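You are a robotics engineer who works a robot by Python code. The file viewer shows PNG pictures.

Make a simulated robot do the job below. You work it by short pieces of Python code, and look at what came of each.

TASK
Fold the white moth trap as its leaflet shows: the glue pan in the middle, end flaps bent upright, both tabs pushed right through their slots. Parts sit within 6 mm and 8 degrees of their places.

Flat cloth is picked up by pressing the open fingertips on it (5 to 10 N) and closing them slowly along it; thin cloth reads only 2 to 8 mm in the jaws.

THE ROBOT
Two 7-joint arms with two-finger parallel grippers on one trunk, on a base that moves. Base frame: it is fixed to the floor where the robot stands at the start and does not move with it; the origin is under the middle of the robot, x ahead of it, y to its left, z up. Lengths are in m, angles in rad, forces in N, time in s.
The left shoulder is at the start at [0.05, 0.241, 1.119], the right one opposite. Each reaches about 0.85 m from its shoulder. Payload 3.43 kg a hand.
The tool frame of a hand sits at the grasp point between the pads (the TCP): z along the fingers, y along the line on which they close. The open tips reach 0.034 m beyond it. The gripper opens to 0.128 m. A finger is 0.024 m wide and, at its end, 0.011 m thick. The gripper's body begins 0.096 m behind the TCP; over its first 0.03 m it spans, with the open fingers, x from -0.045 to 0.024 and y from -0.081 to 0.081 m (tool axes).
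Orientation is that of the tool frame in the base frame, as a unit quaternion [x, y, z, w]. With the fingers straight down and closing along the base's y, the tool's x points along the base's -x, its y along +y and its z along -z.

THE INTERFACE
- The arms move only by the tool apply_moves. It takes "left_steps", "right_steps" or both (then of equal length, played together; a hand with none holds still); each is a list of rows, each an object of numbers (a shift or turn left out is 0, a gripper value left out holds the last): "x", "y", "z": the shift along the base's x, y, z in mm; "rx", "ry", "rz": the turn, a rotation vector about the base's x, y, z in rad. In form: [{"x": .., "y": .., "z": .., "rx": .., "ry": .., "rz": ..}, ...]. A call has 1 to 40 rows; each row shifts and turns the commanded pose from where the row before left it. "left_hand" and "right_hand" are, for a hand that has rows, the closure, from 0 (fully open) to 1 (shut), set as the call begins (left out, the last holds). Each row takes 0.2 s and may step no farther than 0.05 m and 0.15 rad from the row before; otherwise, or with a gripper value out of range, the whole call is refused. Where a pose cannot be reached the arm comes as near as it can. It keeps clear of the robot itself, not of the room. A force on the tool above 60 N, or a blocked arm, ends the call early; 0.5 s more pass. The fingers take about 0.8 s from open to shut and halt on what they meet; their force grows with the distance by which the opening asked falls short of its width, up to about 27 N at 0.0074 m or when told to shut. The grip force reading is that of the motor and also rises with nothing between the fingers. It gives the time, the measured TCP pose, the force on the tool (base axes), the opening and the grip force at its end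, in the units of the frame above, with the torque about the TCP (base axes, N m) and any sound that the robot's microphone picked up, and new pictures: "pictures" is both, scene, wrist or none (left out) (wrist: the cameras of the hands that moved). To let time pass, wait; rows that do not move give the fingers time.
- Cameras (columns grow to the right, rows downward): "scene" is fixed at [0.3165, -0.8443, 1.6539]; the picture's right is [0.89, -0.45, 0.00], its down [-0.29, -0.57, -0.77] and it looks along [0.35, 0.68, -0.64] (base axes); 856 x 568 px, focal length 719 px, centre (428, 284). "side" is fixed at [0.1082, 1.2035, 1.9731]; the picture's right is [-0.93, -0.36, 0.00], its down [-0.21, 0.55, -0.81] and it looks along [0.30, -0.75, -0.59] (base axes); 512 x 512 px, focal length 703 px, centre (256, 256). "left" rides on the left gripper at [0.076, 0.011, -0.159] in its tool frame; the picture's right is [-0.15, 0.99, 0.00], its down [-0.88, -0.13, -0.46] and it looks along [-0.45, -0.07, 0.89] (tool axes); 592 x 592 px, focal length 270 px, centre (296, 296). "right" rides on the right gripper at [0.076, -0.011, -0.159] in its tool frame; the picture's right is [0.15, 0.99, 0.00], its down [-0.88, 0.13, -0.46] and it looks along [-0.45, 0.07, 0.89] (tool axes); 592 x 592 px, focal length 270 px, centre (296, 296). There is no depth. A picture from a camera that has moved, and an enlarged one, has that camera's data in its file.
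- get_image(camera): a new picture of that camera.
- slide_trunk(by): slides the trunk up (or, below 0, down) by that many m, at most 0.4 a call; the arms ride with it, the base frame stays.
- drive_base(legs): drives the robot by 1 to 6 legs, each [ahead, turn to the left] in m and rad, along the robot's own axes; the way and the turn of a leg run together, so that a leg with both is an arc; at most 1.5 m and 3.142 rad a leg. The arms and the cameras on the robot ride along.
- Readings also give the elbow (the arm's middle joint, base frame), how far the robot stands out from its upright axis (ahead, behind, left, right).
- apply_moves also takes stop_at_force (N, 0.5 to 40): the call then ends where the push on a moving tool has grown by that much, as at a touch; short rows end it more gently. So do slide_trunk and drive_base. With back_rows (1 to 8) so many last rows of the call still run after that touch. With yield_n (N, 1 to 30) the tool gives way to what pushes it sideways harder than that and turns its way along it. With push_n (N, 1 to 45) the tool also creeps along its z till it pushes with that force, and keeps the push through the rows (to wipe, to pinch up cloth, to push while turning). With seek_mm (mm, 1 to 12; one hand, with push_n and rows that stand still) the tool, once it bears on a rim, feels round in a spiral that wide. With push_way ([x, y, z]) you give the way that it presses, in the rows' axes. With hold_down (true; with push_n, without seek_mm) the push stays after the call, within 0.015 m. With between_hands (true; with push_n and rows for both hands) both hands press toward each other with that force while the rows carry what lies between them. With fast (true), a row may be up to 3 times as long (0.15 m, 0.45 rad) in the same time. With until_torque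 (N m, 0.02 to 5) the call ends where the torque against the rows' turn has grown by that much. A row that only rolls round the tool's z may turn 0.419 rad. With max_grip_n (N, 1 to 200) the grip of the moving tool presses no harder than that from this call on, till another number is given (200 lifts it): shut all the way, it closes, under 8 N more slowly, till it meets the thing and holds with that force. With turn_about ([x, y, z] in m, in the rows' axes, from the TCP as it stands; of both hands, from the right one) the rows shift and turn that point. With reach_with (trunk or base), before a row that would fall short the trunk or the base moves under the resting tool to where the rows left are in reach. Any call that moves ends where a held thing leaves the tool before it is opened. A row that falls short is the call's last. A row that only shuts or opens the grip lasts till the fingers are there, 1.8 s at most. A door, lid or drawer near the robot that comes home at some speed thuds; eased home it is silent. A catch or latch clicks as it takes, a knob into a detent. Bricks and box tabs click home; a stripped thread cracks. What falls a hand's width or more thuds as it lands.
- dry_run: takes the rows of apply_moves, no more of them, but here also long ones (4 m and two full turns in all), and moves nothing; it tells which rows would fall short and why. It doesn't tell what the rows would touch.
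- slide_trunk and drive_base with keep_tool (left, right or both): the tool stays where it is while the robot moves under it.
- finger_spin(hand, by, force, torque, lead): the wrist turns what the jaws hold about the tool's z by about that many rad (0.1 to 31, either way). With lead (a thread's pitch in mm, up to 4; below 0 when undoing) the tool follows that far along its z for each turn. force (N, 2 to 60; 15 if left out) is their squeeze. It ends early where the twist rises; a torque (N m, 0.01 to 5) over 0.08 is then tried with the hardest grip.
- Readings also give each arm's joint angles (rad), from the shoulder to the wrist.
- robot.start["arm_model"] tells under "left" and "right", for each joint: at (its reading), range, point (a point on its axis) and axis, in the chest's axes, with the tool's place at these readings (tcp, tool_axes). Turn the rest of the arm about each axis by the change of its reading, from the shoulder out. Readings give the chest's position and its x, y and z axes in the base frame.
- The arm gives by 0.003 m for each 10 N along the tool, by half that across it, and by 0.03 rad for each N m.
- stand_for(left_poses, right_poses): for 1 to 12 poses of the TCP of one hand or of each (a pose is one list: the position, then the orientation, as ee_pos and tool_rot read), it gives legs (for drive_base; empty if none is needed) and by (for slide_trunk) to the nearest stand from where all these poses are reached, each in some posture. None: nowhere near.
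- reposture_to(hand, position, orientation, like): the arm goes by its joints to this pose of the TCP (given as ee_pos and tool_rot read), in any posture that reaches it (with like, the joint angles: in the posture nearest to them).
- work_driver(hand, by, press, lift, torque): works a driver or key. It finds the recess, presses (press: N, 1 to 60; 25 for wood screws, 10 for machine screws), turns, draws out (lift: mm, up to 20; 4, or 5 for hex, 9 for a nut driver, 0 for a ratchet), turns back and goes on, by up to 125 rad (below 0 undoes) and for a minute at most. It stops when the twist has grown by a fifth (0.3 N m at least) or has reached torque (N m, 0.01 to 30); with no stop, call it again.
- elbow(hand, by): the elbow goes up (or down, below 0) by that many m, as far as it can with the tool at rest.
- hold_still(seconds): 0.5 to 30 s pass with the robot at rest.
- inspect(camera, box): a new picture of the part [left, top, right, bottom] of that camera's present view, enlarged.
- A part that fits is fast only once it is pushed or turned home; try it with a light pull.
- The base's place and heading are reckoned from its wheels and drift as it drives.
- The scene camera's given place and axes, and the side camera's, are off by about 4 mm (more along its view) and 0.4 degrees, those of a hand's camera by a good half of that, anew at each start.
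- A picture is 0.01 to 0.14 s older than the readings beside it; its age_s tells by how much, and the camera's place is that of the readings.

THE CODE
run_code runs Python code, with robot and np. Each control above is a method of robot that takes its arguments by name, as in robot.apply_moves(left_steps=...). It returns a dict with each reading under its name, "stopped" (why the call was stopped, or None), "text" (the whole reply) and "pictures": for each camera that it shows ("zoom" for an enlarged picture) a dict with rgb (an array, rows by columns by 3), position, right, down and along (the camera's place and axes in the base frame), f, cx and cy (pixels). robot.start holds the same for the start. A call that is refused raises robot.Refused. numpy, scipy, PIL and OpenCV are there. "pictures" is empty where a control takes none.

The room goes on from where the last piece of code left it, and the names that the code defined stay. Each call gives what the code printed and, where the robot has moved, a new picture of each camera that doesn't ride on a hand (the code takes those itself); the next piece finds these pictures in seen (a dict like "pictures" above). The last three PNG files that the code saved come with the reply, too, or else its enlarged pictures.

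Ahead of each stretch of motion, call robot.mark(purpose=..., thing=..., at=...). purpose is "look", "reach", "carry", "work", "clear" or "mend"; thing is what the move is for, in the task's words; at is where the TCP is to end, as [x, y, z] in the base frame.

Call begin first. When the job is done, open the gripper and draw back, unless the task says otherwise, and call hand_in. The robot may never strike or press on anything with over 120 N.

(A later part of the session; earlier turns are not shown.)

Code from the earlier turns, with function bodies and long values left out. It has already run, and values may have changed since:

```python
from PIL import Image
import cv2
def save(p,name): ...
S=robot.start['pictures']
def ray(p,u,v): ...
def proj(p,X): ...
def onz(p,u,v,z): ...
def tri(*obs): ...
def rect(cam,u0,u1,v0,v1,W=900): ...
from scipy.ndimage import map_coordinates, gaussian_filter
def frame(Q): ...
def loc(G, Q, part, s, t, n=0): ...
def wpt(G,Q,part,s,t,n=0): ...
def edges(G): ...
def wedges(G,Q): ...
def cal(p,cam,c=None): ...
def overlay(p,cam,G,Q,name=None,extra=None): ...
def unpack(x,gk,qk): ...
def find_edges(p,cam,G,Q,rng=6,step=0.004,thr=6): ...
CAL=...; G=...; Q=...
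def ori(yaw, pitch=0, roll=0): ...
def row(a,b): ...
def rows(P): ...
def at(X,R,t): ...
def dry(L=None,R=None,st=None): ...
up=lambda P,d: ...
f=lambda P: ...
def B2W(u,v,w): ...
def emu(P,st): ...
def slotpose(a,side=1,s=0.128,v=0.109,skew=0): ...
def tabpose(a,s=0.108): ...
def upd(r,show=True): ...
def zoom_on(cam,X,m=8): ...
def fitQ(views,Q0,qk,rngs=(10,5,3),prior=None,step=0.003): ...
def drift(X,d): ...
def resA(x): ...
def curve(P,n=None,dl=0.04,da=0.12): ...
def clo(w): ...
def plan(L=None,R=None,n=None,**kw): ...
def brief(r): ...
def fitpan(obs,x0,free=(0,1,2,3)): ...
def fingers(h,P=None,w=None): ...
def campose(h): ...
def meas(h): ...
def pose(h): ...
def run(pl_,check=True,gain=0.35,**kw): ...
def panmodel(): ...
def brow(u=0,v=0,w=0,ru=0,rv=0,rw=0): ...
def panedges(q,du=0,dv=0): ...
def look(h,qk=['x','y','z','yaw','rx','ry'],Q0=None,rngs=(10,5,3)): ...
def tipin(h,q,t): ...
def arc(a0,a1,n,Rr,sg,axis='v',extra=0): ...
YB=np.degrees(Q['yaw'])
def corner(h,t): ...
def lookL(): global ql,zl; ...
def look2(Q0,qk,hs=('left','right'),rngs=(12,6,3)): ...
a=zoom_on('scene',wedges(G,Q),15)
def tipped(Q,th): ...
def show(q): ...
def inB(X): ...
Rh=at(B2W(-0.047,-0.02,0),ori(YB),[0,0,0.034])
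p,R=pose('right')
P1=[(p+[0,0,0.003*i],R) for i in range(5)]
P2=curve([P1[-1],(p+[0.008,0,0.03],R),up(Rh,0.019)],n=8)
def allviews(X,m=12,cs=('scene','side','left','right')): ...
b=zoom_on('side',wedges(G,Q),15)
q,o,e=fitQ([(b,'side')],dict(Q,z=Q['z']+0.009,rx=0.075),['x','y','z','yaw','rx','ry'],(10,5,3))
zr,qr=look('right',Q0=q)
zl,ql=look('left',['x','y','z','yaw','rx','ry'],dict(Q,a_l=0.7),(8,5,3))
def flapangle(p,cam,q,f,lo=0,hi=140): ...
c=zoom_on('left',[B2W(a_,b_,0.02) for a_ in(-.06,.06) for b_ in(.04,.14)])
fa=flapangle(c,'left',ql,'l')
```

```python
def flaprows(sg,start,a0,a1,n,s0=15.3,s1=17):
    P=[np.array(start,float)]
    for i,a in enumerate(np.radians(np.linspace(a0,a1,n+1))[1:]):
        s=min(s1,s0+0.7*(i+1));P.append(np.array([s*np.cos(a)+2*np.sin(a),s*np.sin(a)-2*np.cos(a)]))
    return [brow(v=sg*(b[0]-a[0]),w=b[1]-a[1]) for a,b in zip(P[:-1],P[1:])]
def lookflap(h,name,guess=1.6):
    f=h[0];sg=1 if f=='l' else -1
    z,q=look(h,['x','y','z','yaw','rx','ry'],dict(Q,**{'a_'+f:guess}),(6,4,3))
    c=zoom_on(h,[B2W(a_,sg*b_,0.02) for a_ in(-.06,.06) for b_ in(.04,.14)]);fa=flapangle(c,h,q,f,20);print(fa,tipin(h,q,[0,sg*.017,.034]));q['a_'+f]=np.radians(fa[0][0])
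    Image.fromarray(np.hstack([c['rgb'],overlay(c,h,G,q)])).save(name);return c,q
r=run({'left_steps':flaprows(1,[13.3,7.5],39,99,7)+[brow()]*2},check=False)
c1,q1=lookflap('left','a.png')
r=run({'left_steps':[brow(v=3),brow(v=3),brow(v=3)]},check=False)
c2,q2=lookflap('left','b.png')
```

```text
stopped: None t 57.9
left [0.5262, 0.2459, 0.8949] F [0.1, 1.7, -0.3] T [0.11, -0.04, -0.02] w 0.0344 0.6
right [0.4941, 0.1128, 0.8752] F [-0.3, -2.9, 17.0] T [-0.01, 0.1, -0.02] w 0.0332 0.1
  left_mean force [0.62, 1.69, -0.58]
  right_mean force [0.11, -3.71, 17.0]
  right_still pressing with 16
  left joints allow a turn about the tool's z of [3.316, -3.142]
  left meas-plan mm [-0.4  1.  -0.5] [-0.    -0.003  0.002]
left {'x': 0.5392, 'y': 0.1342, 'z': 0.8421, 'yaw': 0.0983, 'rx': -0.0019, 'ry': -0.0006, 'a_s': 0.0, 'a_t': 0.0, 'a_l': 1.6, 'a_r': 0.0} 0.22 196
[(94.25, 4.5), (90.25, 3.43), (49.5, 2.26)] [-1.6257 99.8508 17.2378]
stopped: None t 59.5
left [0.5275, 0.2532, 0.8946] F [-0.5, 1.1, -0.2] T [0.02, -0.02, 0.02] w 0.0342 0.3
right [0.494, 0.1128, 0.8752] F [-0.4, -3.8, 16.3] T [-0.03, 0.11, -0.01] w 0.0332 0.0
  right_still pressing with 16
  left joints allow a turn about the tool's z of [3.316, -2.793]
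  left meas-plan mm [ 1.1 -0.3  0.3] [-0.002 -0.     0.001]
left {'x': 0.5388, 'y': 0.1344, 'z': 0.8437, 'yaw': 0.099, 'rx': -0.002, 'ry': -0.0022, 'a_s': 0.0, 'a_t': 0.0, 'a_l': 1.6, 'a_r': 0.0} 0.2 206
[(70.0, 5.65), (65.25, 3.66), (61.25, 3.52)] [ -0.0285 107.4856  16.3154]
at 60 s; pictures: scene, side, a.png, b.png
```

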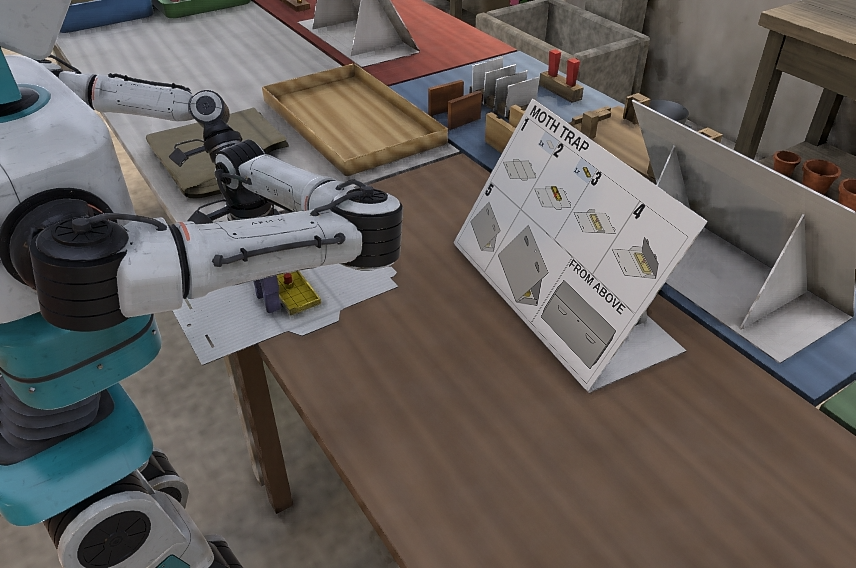

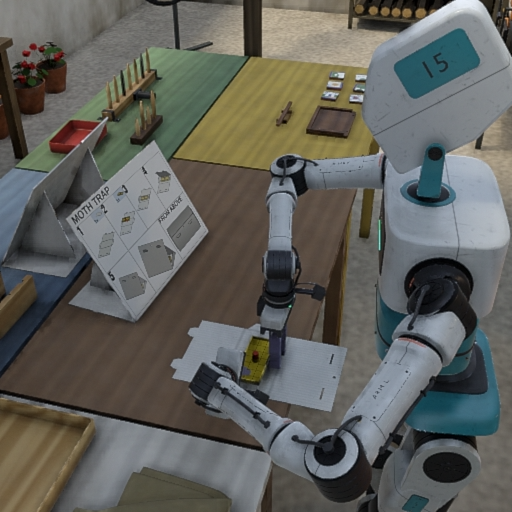

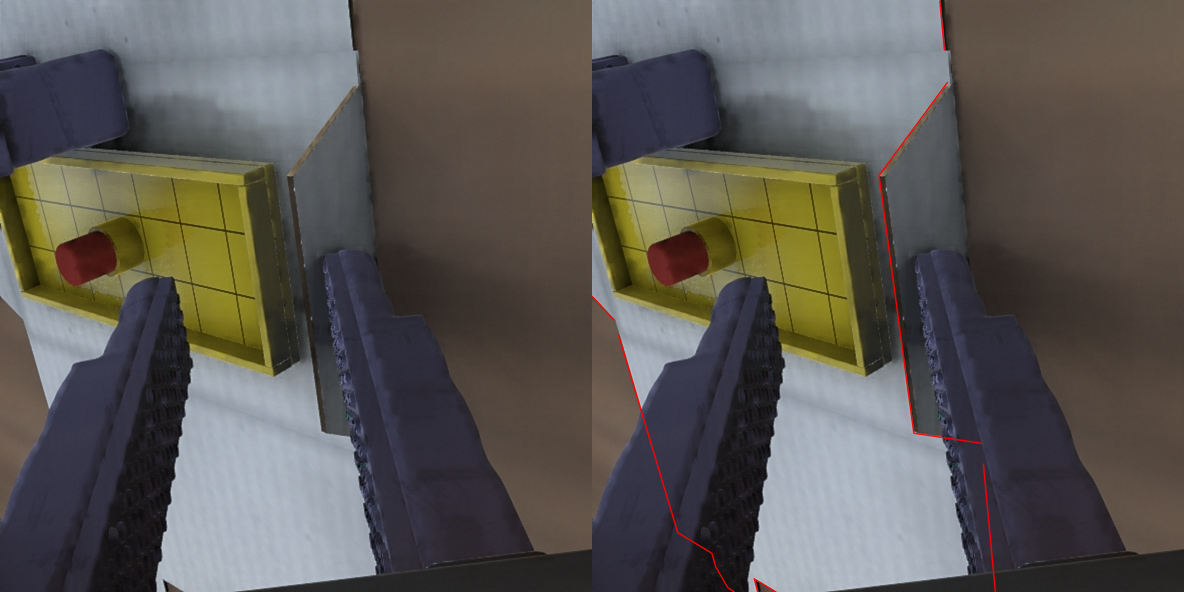

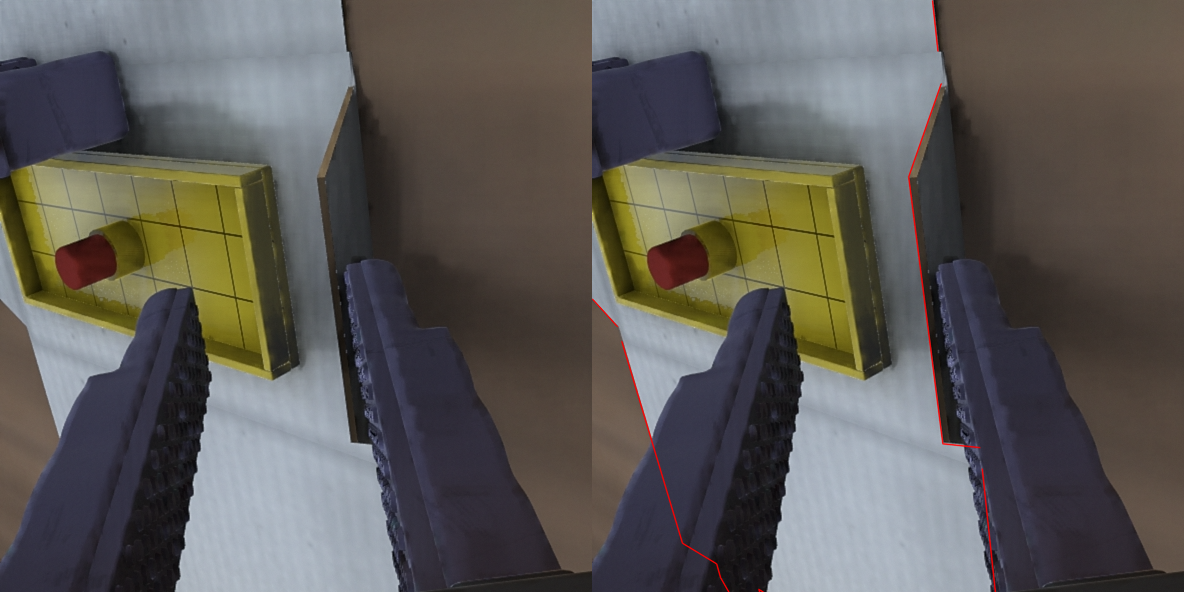

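```python
r=run({'left_steps':[brow(v=3,w=-1),brow(v=3,w=-1.5),brow(),brow()]},check=False)
c2,q2=lookflap('left','b.png',1.1)
```

```text
stopped: None t 60.4
left [0.5267, 0.2599, 0.894] F [-0.7, 1.0, -0.3] T [0.04, -0.01, 0.03] w 0.0341 0.4
right [0.4941, 0.1128, 0.8752] F [0.7, -4.0, 16.2] T [-0.01, 0.08, -0.01] w 0.0332 0.0
  left_mean force [0.08, -0.28, -0.07]
  right_mean force [0.0, -3.38, 16.41]
  right_still pressing with 16
  left joints allow a turn about the tool's z of [3.316, -2.793]
  left meas-plan mm [ 0.4 -0.2  0.2] [ 0.     0.002 -0.   ]
left {'x': 0.5384, 'y': 0.1338, 'z': 0.8414, 'yaw': 0.0987, 'rx': -0.0022, 'ry': -0.0007, 'a_s': 0.0, 'a_t': 0.0, 'a_l': 1.1, 'a_r': 0.0} 0.03 222
[(54.5, 6.09), (49.0, 4.41), (44.75, 3.81)] [ -0.0113 114.1528  16.1463]
at 60 s; pictures: scene, side, b.png
```

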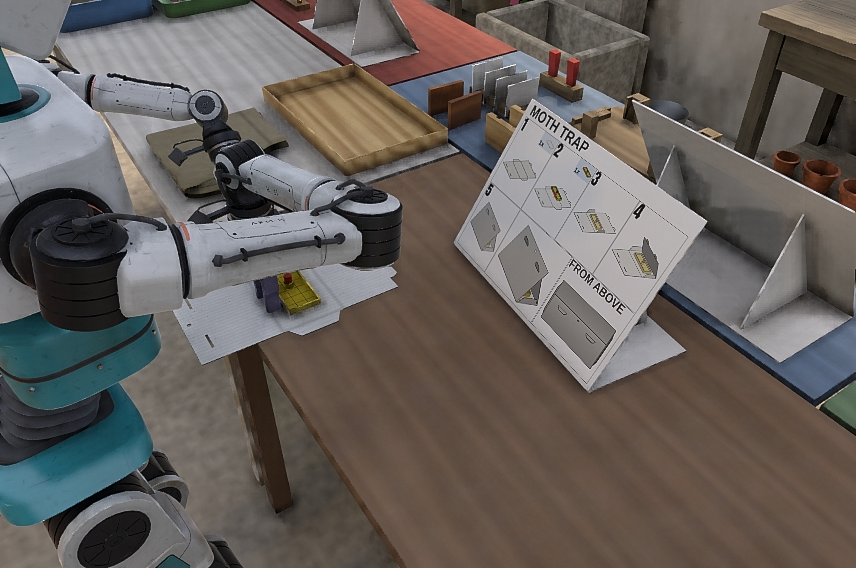

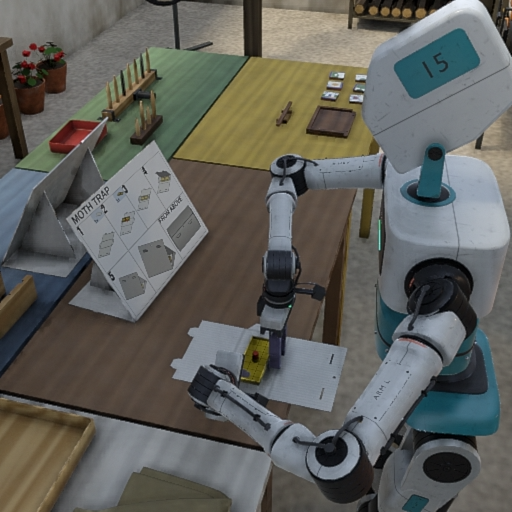

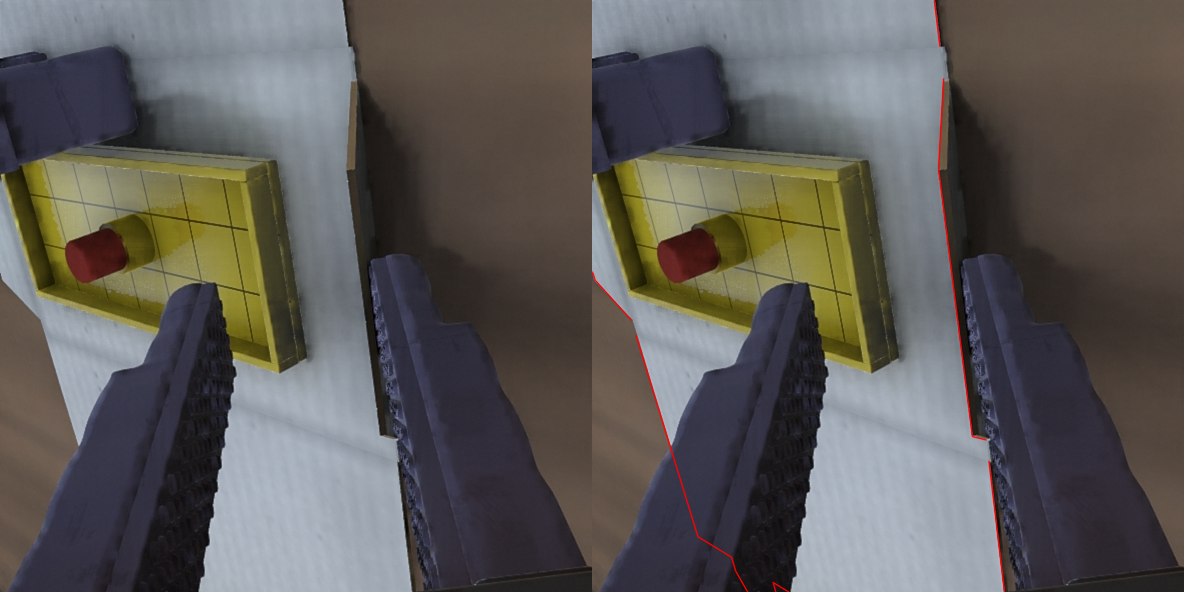

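```python
rs=[brow(v=-4,w=1.5),brow(v=-5.5,w=1.2),brow(v=-5.5,w=-0.2),brow(v=-4,w=-0.5),brow(v=-3.2,w=-1),brow(v=-2.4,w=-1.5),brow(),brow()]
r=run({'left_steps':rs},check=False)
c1,q1=lookflap('left','a.png',2.2)
r=run({'left_steps':[brow(v=3,w=1.5),brow(v=5,w=1.5),brow(v=5,w=0.5),brow(v=4,w=0.5)]},check=False)
c2,q2=lookflap('left','b.png')
```

```text
stopped: None t 62.1
left [0.5277, 0.2359, 0.8929] F [0.1, 1.6, 0.5] T [0.05, -0.02, -0.01] w 0.0342 0.5
right [0.4941, 0.1129, 0.8752] F [-0.7, -3.9, 16.8] T [-0.05, 0.08, -0.01] w 0.0332 0.1
  left_mean force [0.8, 1.67, 0.56]
  right_mean force [-0.18, -3.42, 16.72]
  right_still pressing with 16
  left joints allow a turn about the tool's z of [3.316, -3.142]
  left meas-plan mm [-0.5  0.3  0. ] [ 0.003 -0.001  0.001]
left {'x': 0.5393, 'y': 0.1331, 'z': 0.8423, 'yaw': 0.0964, 'rx': -0.0002, 'ry': -0.0002, 'a_s': 0.0, 'a_t': 0.0, 'a_l': 2.2, 'a_r': 0.0} 0.21 178
[(116.5, 3.25), (130.0, 2.82), (48.0, 2.05)] [-1.6135 91.0281 14.3767]
stopped: None t 63.2
left [0.527, 0.2538, 0.8966] F [0.5, 0.8, -0.3] T [0.0, -0.02, -0.02] w 0.0342 0.1
right [0.494, 0.1129, 0.8752] F [-0.1, -3.0, 17.5] T [-0.02, 0.09, -0.01] w 0.0332 0.1
  right_still pressing with 16
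  left joints allow a turn about the tool's z of [3.316, -2.793]
  left meas-plan mm [ 0.5  1.  -0.2] [-0.003  0.001 -0.   ]
left {'x': 0.5388, 'y': 0.1334, 'z': 0.8412, 'yaw': 0.0983, 'rx': -0.0015, 'ry': 0.0002, 'a_s': 0.0, 'a_t': 0.0, 'a_l': 1.6, 'a_r': 0.0} 0.16 202
[(72.75, 5.09), (65.5, 3.31), (68.0, 3.26)] [ -0.2281 108.148   19.4337]
at 63 s; pictures: scene, side, a.png, b.png
```

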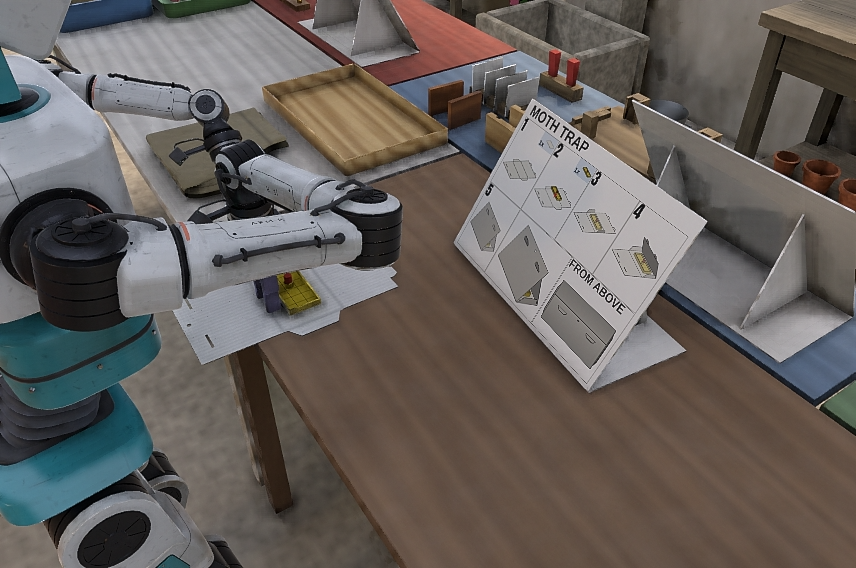

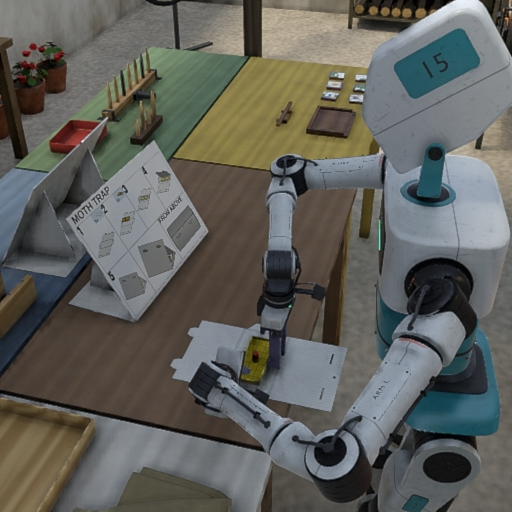

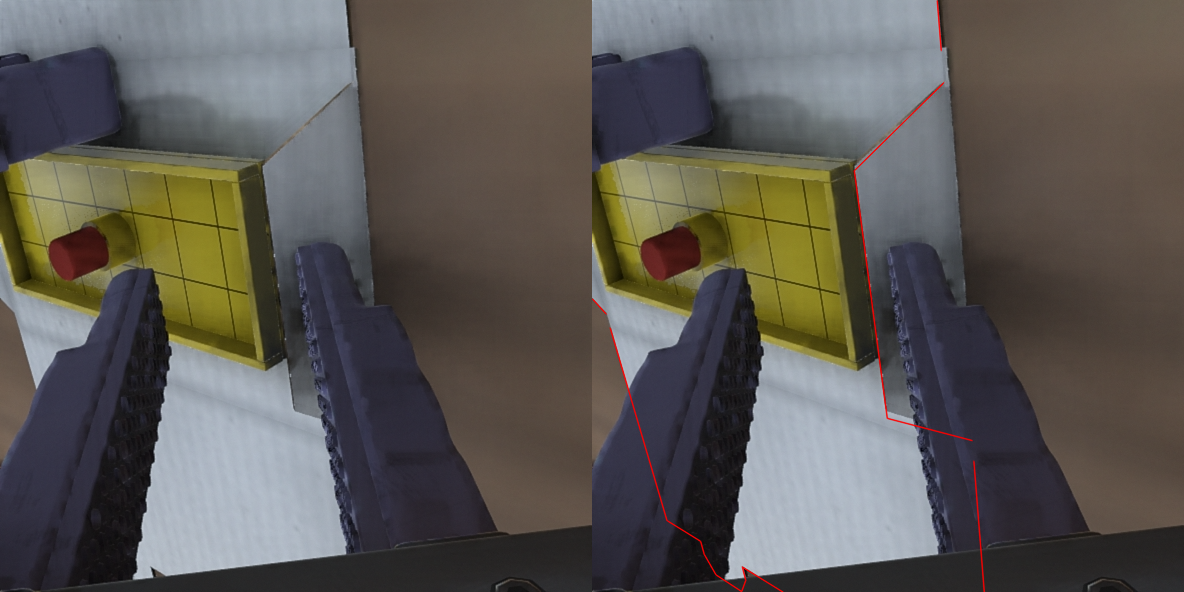

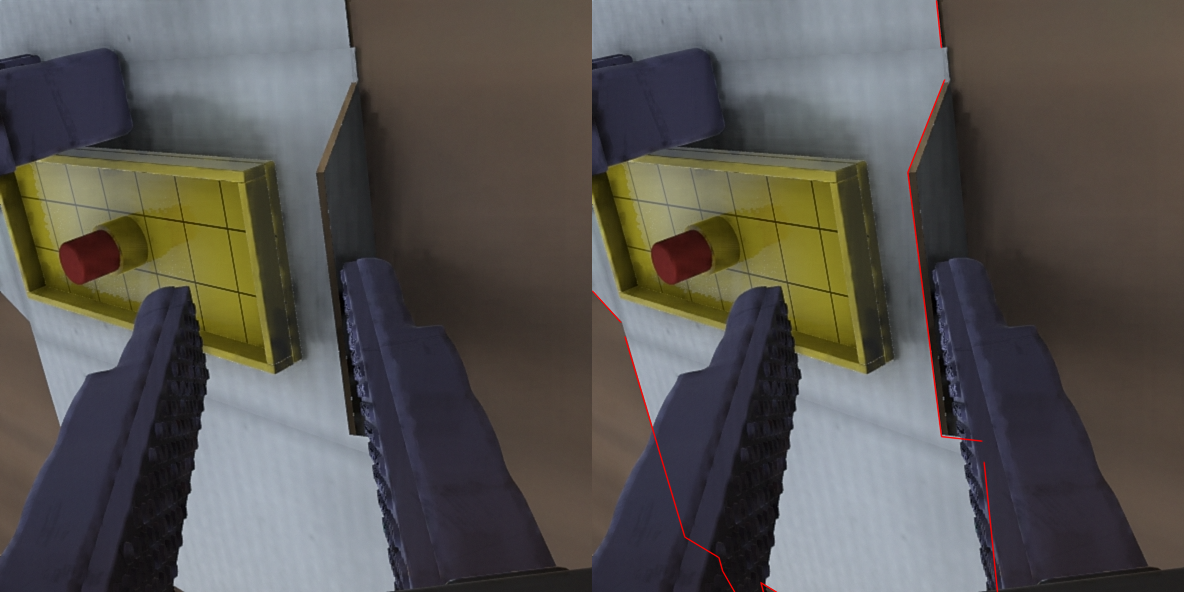

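```python
Q.update(x=0.5388,y=0.1337,yaw=0.0985)
r=run({'left_steps':[brow(v=2,w=-1.5),brow(v=2,w=-1.5),brow(),brow()]},check=False)
c3,q3=lookflap('left','b.png',1.2)
for a_ in(120,123,126,129):
    qq=dict(q1,a_l=np.radians(a_));print(a_,proj(cal(c1,'left'),[wpt(G,qq,'l',.024,t,n) for t in(-.033,.033) for n in(0,-0.002)]).round(1).tolist())
Image.fromarray(cv2.resize(c1['rgb'][60:440,230:400],None,fx=3,fy=3,interpolation=cv2.INTER_CUBIC)).save('a.png')
```

```text
stopped: None t 64.1
left [0.5281, 0.2568, 0.8942] F [-0.7, 0.9, -1.3] T [0.02, 0.0, -0.02] w 0.0341 0.1
right [0.494, 0.1129, 0.8752] F [-0.1, -3.8, 16.0] T [-0.02, 0.12, -0.01] w 0.0332 0.0
  left_mean force [0.4, -0.31, -0.26]
  right_mean force [0.36, -3.57, 16.6]
  right_still pressing with 16
  left joints allow a turn about the tool's z of [3.316, -2.793]
  left meas-plan mm [ 0.6 -0.3  0.6] [-0.002  0.001 -0.   ]
left {'x': 0.538, 'y': 0.1332, 'z': 0.8418, 'yaw': 0.0991, 'rx': -0.0012, 'ry': -0.0022, 'a_s': 0.0, 'a_t': 0.0, 'a_l': 1.2, 'a_r': 0.0} 0.23 220
[(61.75, 6.01), (55.25, 3.97), (57.0, 3.87)] [  0.8731 111.3353  16.5664]
120 [[260.4, 170.2], [262.8, 171.8], [293.4, 415.6], [295.7, 419.0]]
123 [[259.1, 169.1], [261.0, 170.8], [292.0, 413.5], [294.0, 416.9]]
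126 [[258.0, 168.1], [259.5, 169.8], [290.9, 411.4], [292.5, 414.8]]
129 [[257.2, 167.0], [258.2, 168.8], [290.1, 409.2], [291.2, 412.7]]
at 64 s; pictures: scene, side, b.png, a.png
```

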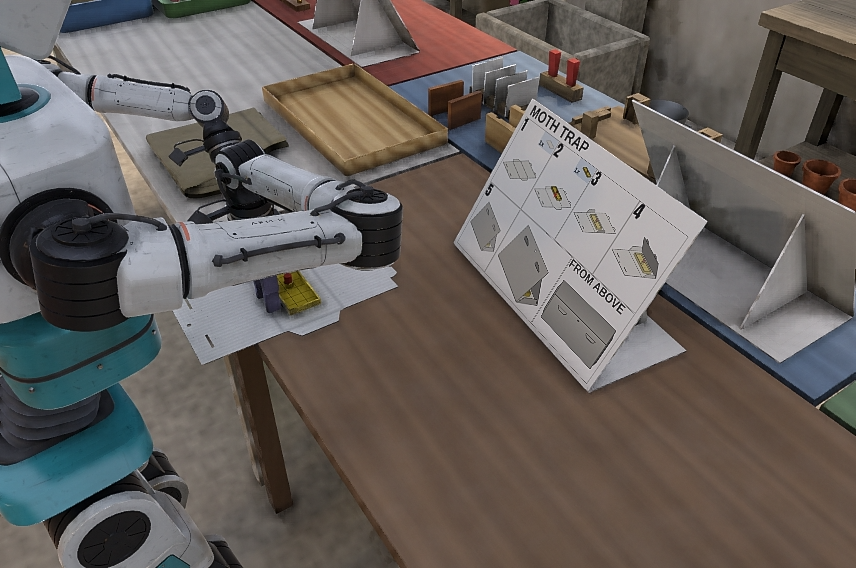

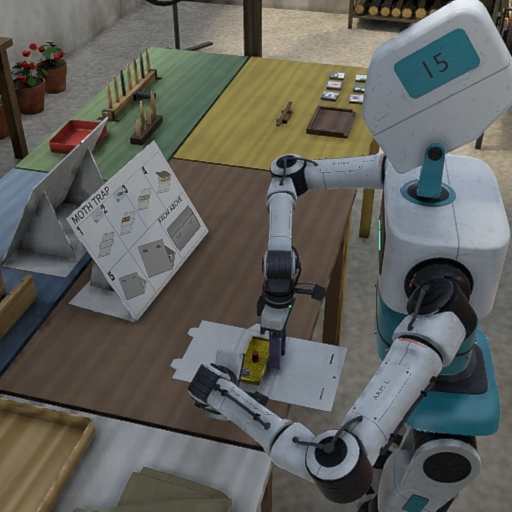

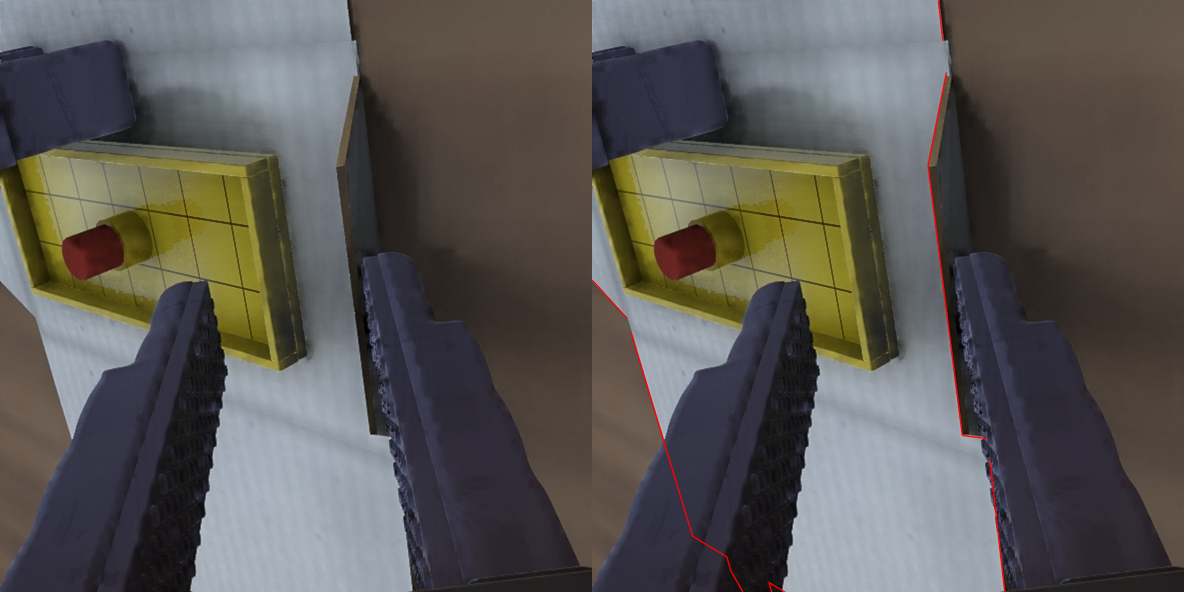

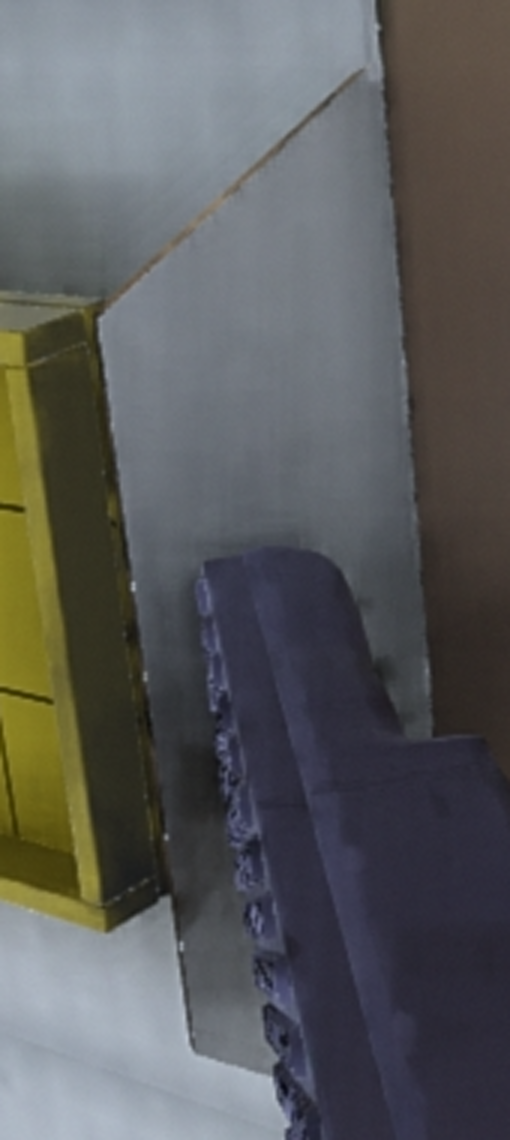

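```python
qq,o,e=fitQ([(zr,'right')],qr,['x','y','z','yaw','rx','ry','a_l','a_r','a_s'],(6,4,3));print(show(qq),e)
r=run({'left_steps':[brow(v=3,w=-3),brow(v=3,w=-3),brow(v=1.5,w=-2.5)]+[brow()]*3},check=False)
c3,q3=lookflap('left','b.png',1.0)
```

```text
{'x': 0.5386, 'y': 0.1344, 'z': 0.8517, 'yaw': 5.7, 'rx': 3.5, 'ry': -0.0, 'a_s': -1.6, 'a_t': 0.0, 'a_l': 2.8, 'a_r': 1.1} 0.01988883314873503
stopped: None t 65.4
left [0.5265, 0.2643, 0.8852] F [0.3, 0.1, -0.4] T [0.0, 0.04, -0.03] w 0.0341 0.1
right [0.494, 0.1129, 0.8752] F [0.5, -2.4, 16.9] T [-0.04, 0.07, 0.02] w 0.0332 0.1
  left_mean force [-0.14, 0.12, 0.22]
  right_mean force [0.08, -3.32, 16.32]
  right_still pressing with 16
  left joints allow a turn about the tool's z of [3.316, -2.793]
  left meas-plan mm [ 0.8  0.6 -0.2] [-0.001  0.001 -0.   ]
left {'x': 0.5394, 'y': 0.1341, 'z': 0.8418, 'yaw': 0.1, 'rx': -0.0029, 'ry': -0.0015, 'a_s': 0.0, 'a_t': 0.0, 'a_l': 1.0, 'a_r': 0.0} 0.11 220
[(61.0, 6.81), (56.75, 4.63), (41.0, 3.15)] [  0.0377 118.8146   7.6088]
at 65 s; pictures: scene, side, b.png
```

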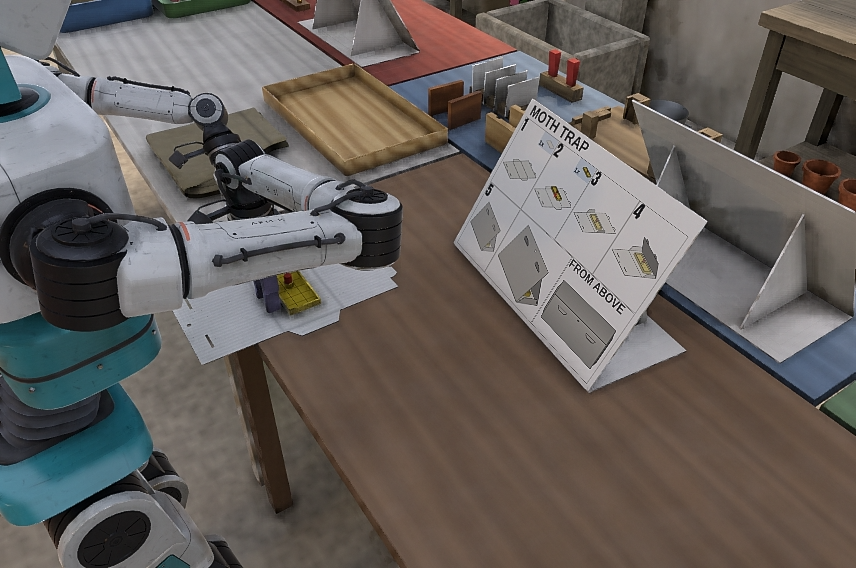

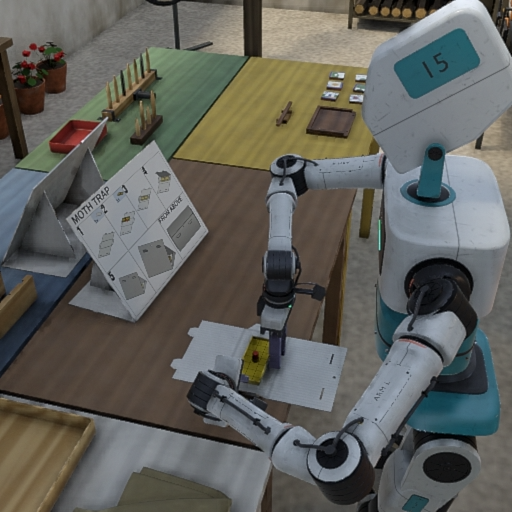

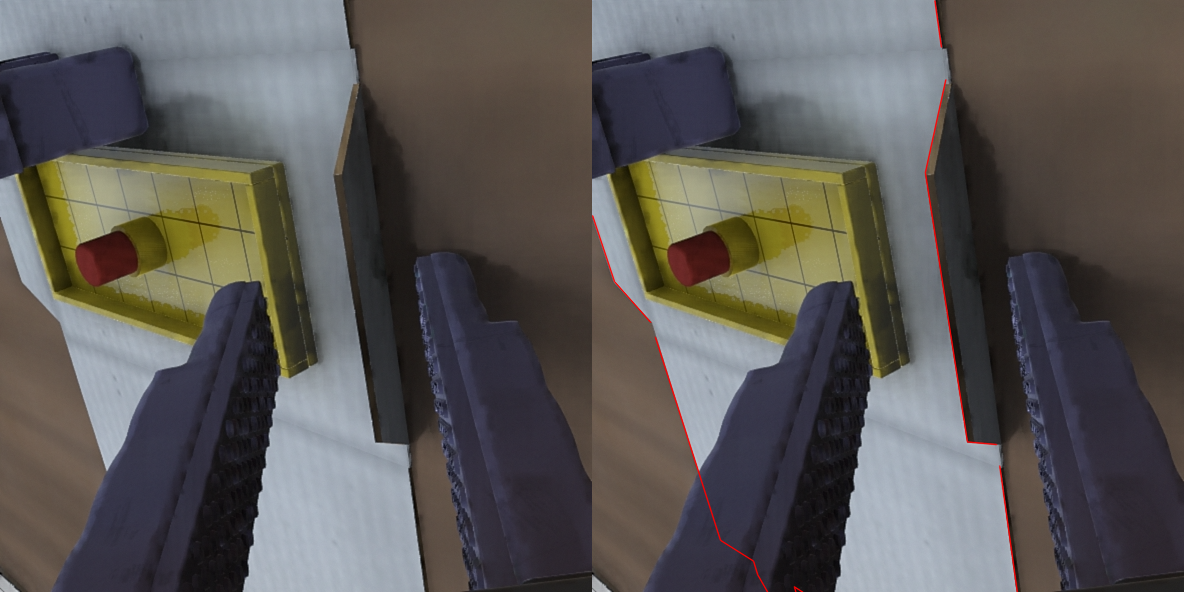

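```python
def vw(P,sg=1): return [brow(v=sg*(b[0]-a[0]),w=b[1]-a[1]) for a,b in zip(P[:-1],P[1:])]
r=run({'left_steps':vw([(18.8,7.6),(15.5,11.5),(9.5,15.5),(2,17.5),(-5.5,17),(-12,16.5),(-17,16.3),(-21,15.3)])+[brow()]*8},check=False)
c1,q1=lookflap('left','a.png',2.6)
def otherview(h,f,name,guess):
    sg=1 if f=='l' else -1
    z,q=look(h,['x','y','z','yaw','rx','ry'],dict(Q,**{'a_'+f:guess}),(6,4,3))
    c=zoom_on(h,[B2W(a_,sg*b_,0.01) for a_ in(-.06,.04) for b_ in(.06,.12)]);fa=flapangle(c,h,q,f,20,180);print(h,fa);q['a_'+f]=np.radians(fa[0][0])
    Image.fromarray(np.hstack([c['rgb'],overlay(c,h,G,q)])).save(name);return c,q
print(flapangle(c1,'left',q1,'l',135,180))
d1,qd1=otherview('right','l','b.png',2.6)
```

```text
stopped: None t 68.5
left [0.5306, 0.2247, 0.894] F [1.1, 1.3, 0.3] T [0.07, -0.06, 0.02] w 0.0342 0.5
right [0.494, 0.113, 0.8752] F [-0.2, -2.2, 16.1] T [-0.02, 0.09, -0.05] w 0.0332 0.0
  left_mean force [0.59, 1.97, 0.57]
  right_mean force [-0.49, -3.5, 16.5]
  right_still pressing with 16
  left joints allow a turn about the tool's z of [3.491, -2.618]
  left meas-plan mm [0.1 0.2 1.3] [ 0.002 -0.001  0.001]
left {'x': 0.5388, 'y': 0.1344, 'z': 0.8427, 'yaw': 0.0966, 'rx': -0.0, 'ry': -0.0007, 'a_s': 0.0, 'a_t': 0.0, 'a_l': 2.6, 'a_r': 0.0} 0.19 164
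[(51.25, 2.69), (124.5, 1.96), (122.5, 1.93)] [-0.1283 78.5813 15.4656]
[(151.0, 2.63), (144.5, 2.49), (173.25, 2.05)]
right {'x': 0.5382, 'y': 0.1345, 'z': 0.8438, 'yaw': 0.0982, 'rx': -0.0008, 'ry': -0.0038, 'a_s': 0.0, 'a_t': 0.0, 'a_l': 2.6, 'a_r': 0.0} 0.23 223
right [(148.5, 3.32), (177.75, 2.95), (123.75, 2.72)]
at 69 s; pictures: scene, side, a.png, b.png
```

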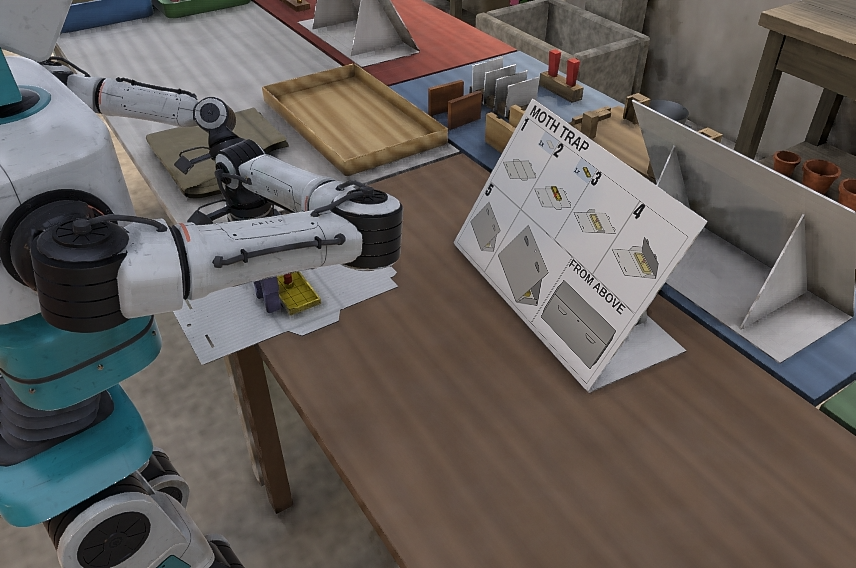

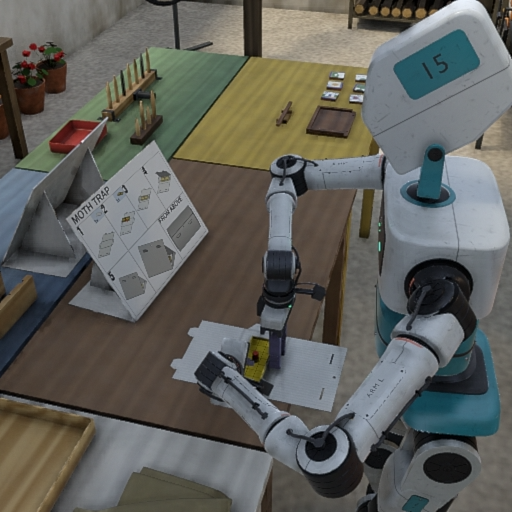

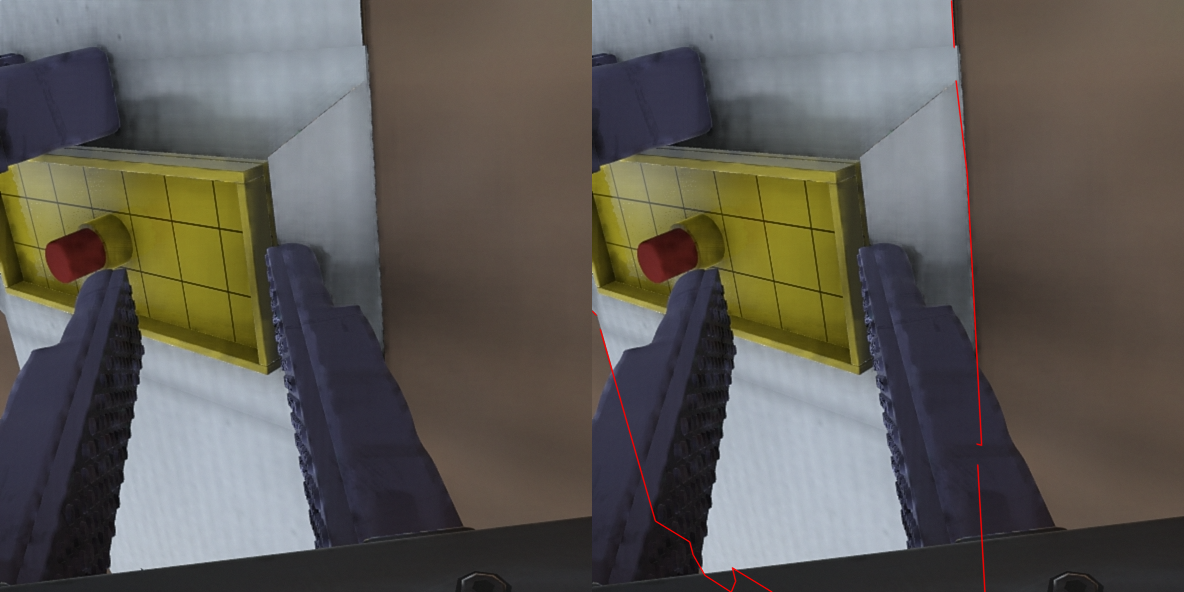

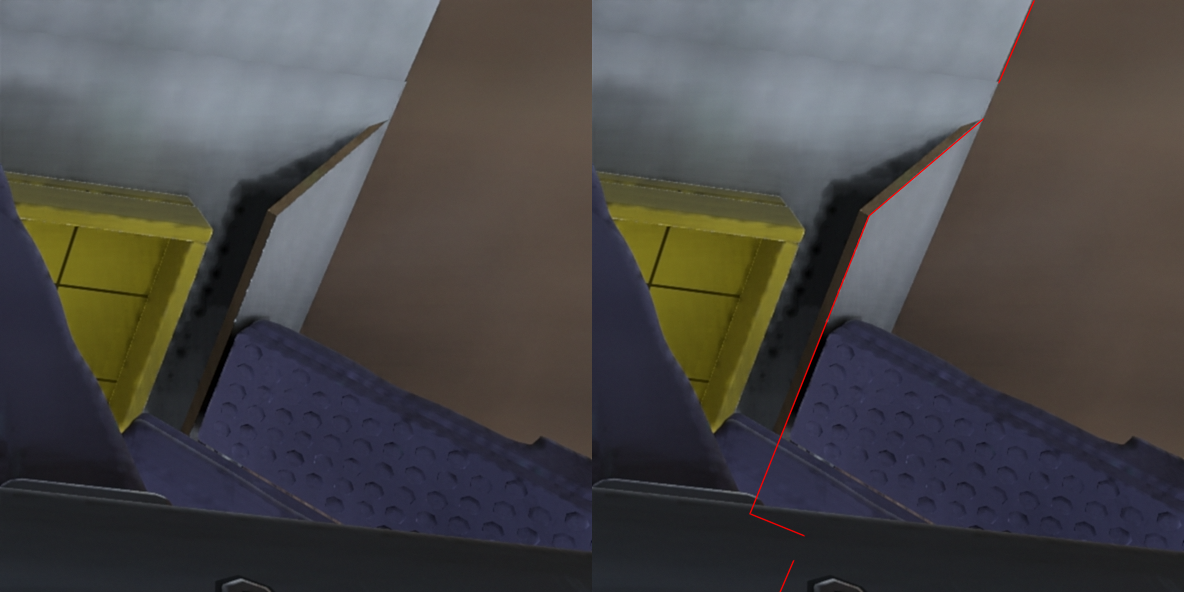

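```python
r=run({'left_steps':vw([(-21,15.3),(-17,17.5),(-11,19),(-4,19.5),(3,18.5),(9,15)])+[brow()]},check=False)
c2,q2=lookflap('left','a.png',1.4)
d2,qd2=otherview('right','l','b.png',1.4)
```

```text
stopped: None t 69.8
left [0.5282, 0.2534, 0.8928] F [0.1, -0.5, 0.5] T [0.01, -0.01, 0.01] w 0.0341 0.1
right [0.494, 0.113, 0.8752] F [-0.2, -3.2, 16.0] T [-0.01, 0.07, 0.02] w 0.0332 0.1
  right_still pressing with 16
  left joints allow a turn about the tool's z of [3.316, -2.793]
  left meas-plan mm [ 0.3 -0.9  0.4] [ 0.001 -0.003  0.001]
left {'x': 0.5381, 'y': 0.1337, 'z': 0.8431, 'yaw': 0.0986, 'rx': -0.0026, 'ry': 0.0002, 'a_s': 0.0, 'a_t': 0.0, 'a_l': 1.4, 'a_r': 0.0} 0.21 210
[(79.25, 5.34), (75.0, 3.57), (58.0, 3.1)] [  0.906  108.1303  14.5638]
right {'x': 0.5383, 'y': 0.1345, 'z': 0.8438, 'yaw': 0.0982, 'rx': -0.0002, 'ry': -0.0038, 'a_s': 0.0, 'a_t': 0.0, 'a_l': 1.4, 'a_r': 0.0} 0.23 230
right [(178.25, 2.51), (126.0, 2.14), (84.5, 2.0)]
at 70 s; pictures: scene, side, a.png, b.png
```

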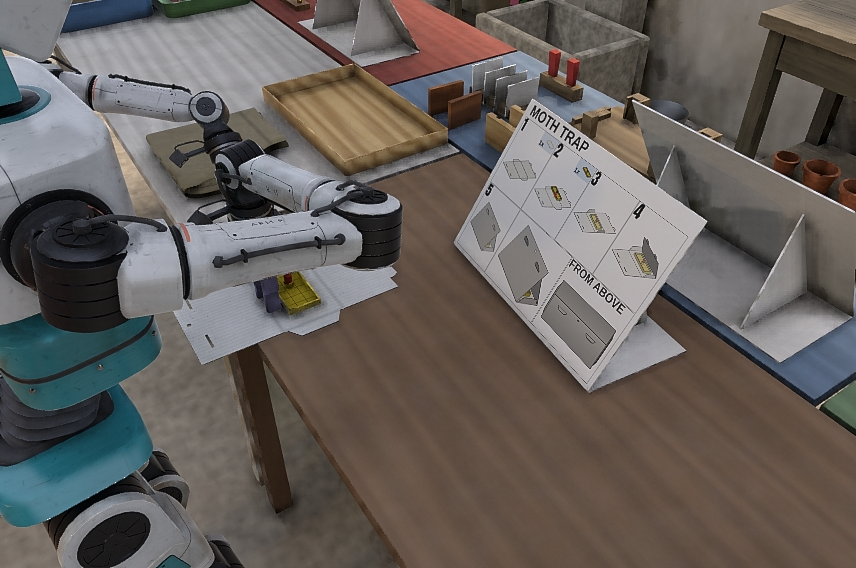

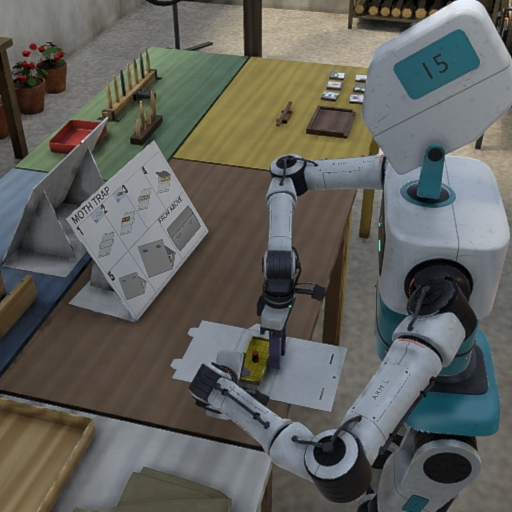

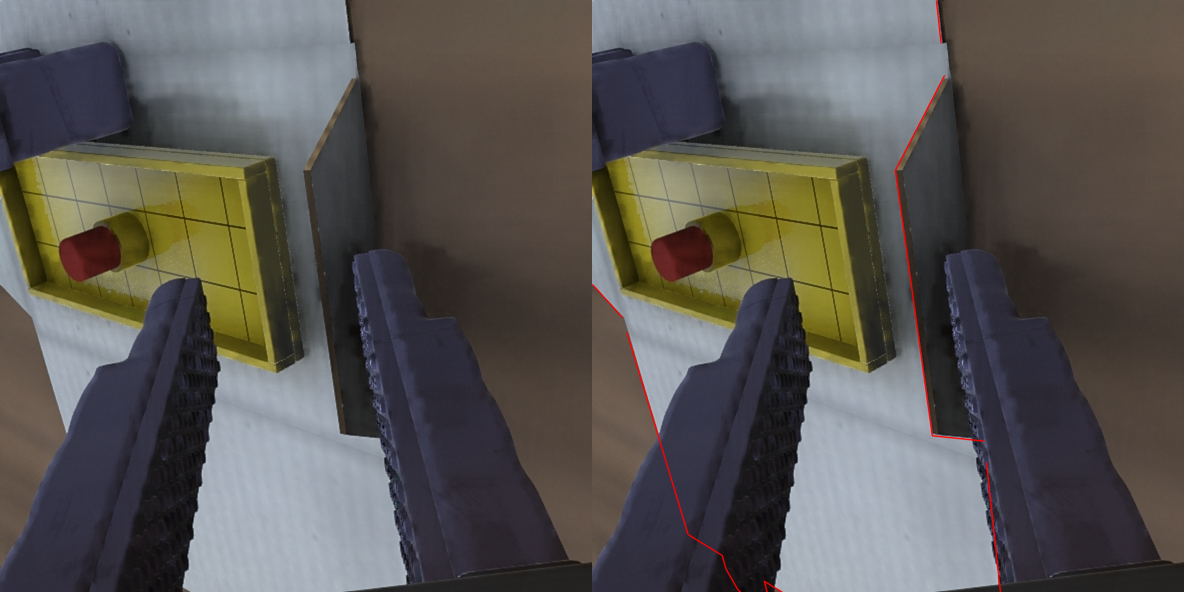

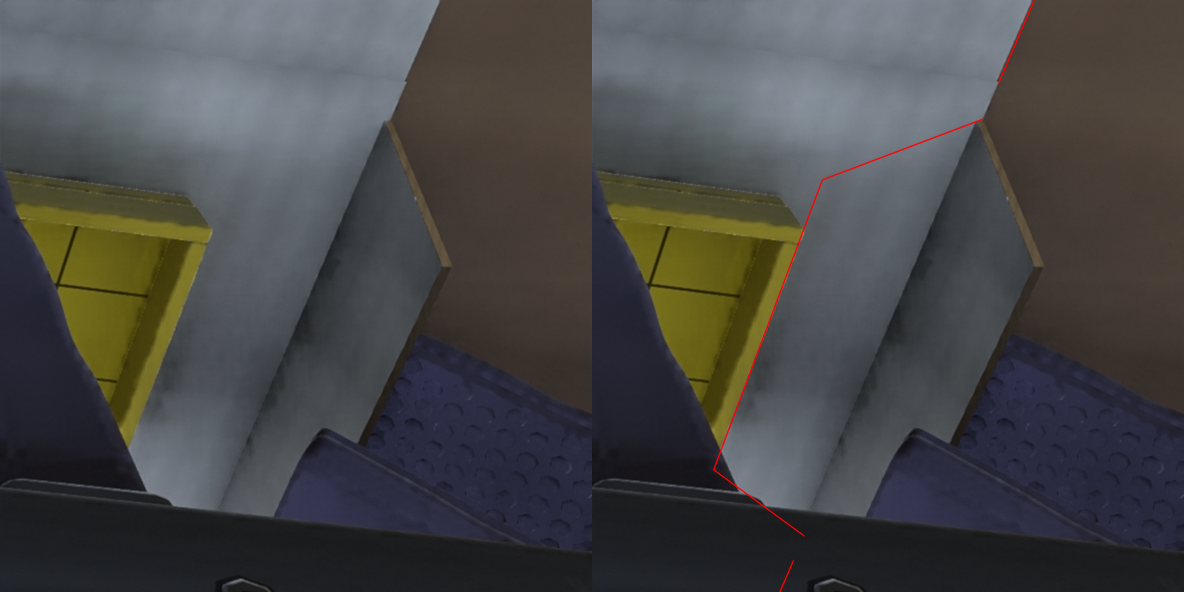

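```python
def inblank(p,cam,q):
    pc=cal(p,cam);Rq,pq=frame(q);o=dict(pc);o['position']=Rq.T@(pc['position']-pq)
    for k in('right','down','along'):o[k]=Rq.T@pc[k]
    return o
A,Bc=inblank(c2,'left',q2),inblank(d2,'right',qd2)
for n_,a_,b_ in[('tip in',(304,170),(441,266)),('tip out',(311.5,170),(451,267)),('root in',(353,80),(385,122))]:
    X,e=tri((A,*a_),(Bc,*b_));print(n_,X*1000,np.array(e)*1000)
print('root line in right view',[onz(Bc,u,v,0)*1000 for u,v in[(385,122),(300,318),(219,507),(406,82)]])
print('base edge in left view',[onz(A,u,v,0)*1000 for u,v in[(354,44),(350,42)]])
X,e=tri((inblank(c1,'left',q1),268,158),(inblank(d1,'right',qd1),277,215));print('150',X*1000,e)
```

```text
tip in [-32.7478 103.5771  22.2891] [0.0319 0.0319]
tip out [-32.6989 105.5085  21.9583] [0.1026 0.1026]
root in [-47.1401  99.7763  -0.559 ] [0.0636 0.0636]
root line in right view [array([-47.4265,  99.4023,   0.    ]), array([-6.3459, 99.1932,  0.    ]), array([40.4207, 99.1499,  0.    ]), array([-55.1219, 100.0566,   0.    ])]
base edge in left view [array([-54.7979, 101.7197,   0.    ]), array([-55.2583, 100.5964,   0.    ])]
150 [-33.0799  79.9535  12.1623] [3.7170284880044556e-06, 3.7170284879843334e-06]
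at 70 s; pictures: none, as the robot has not moved
```

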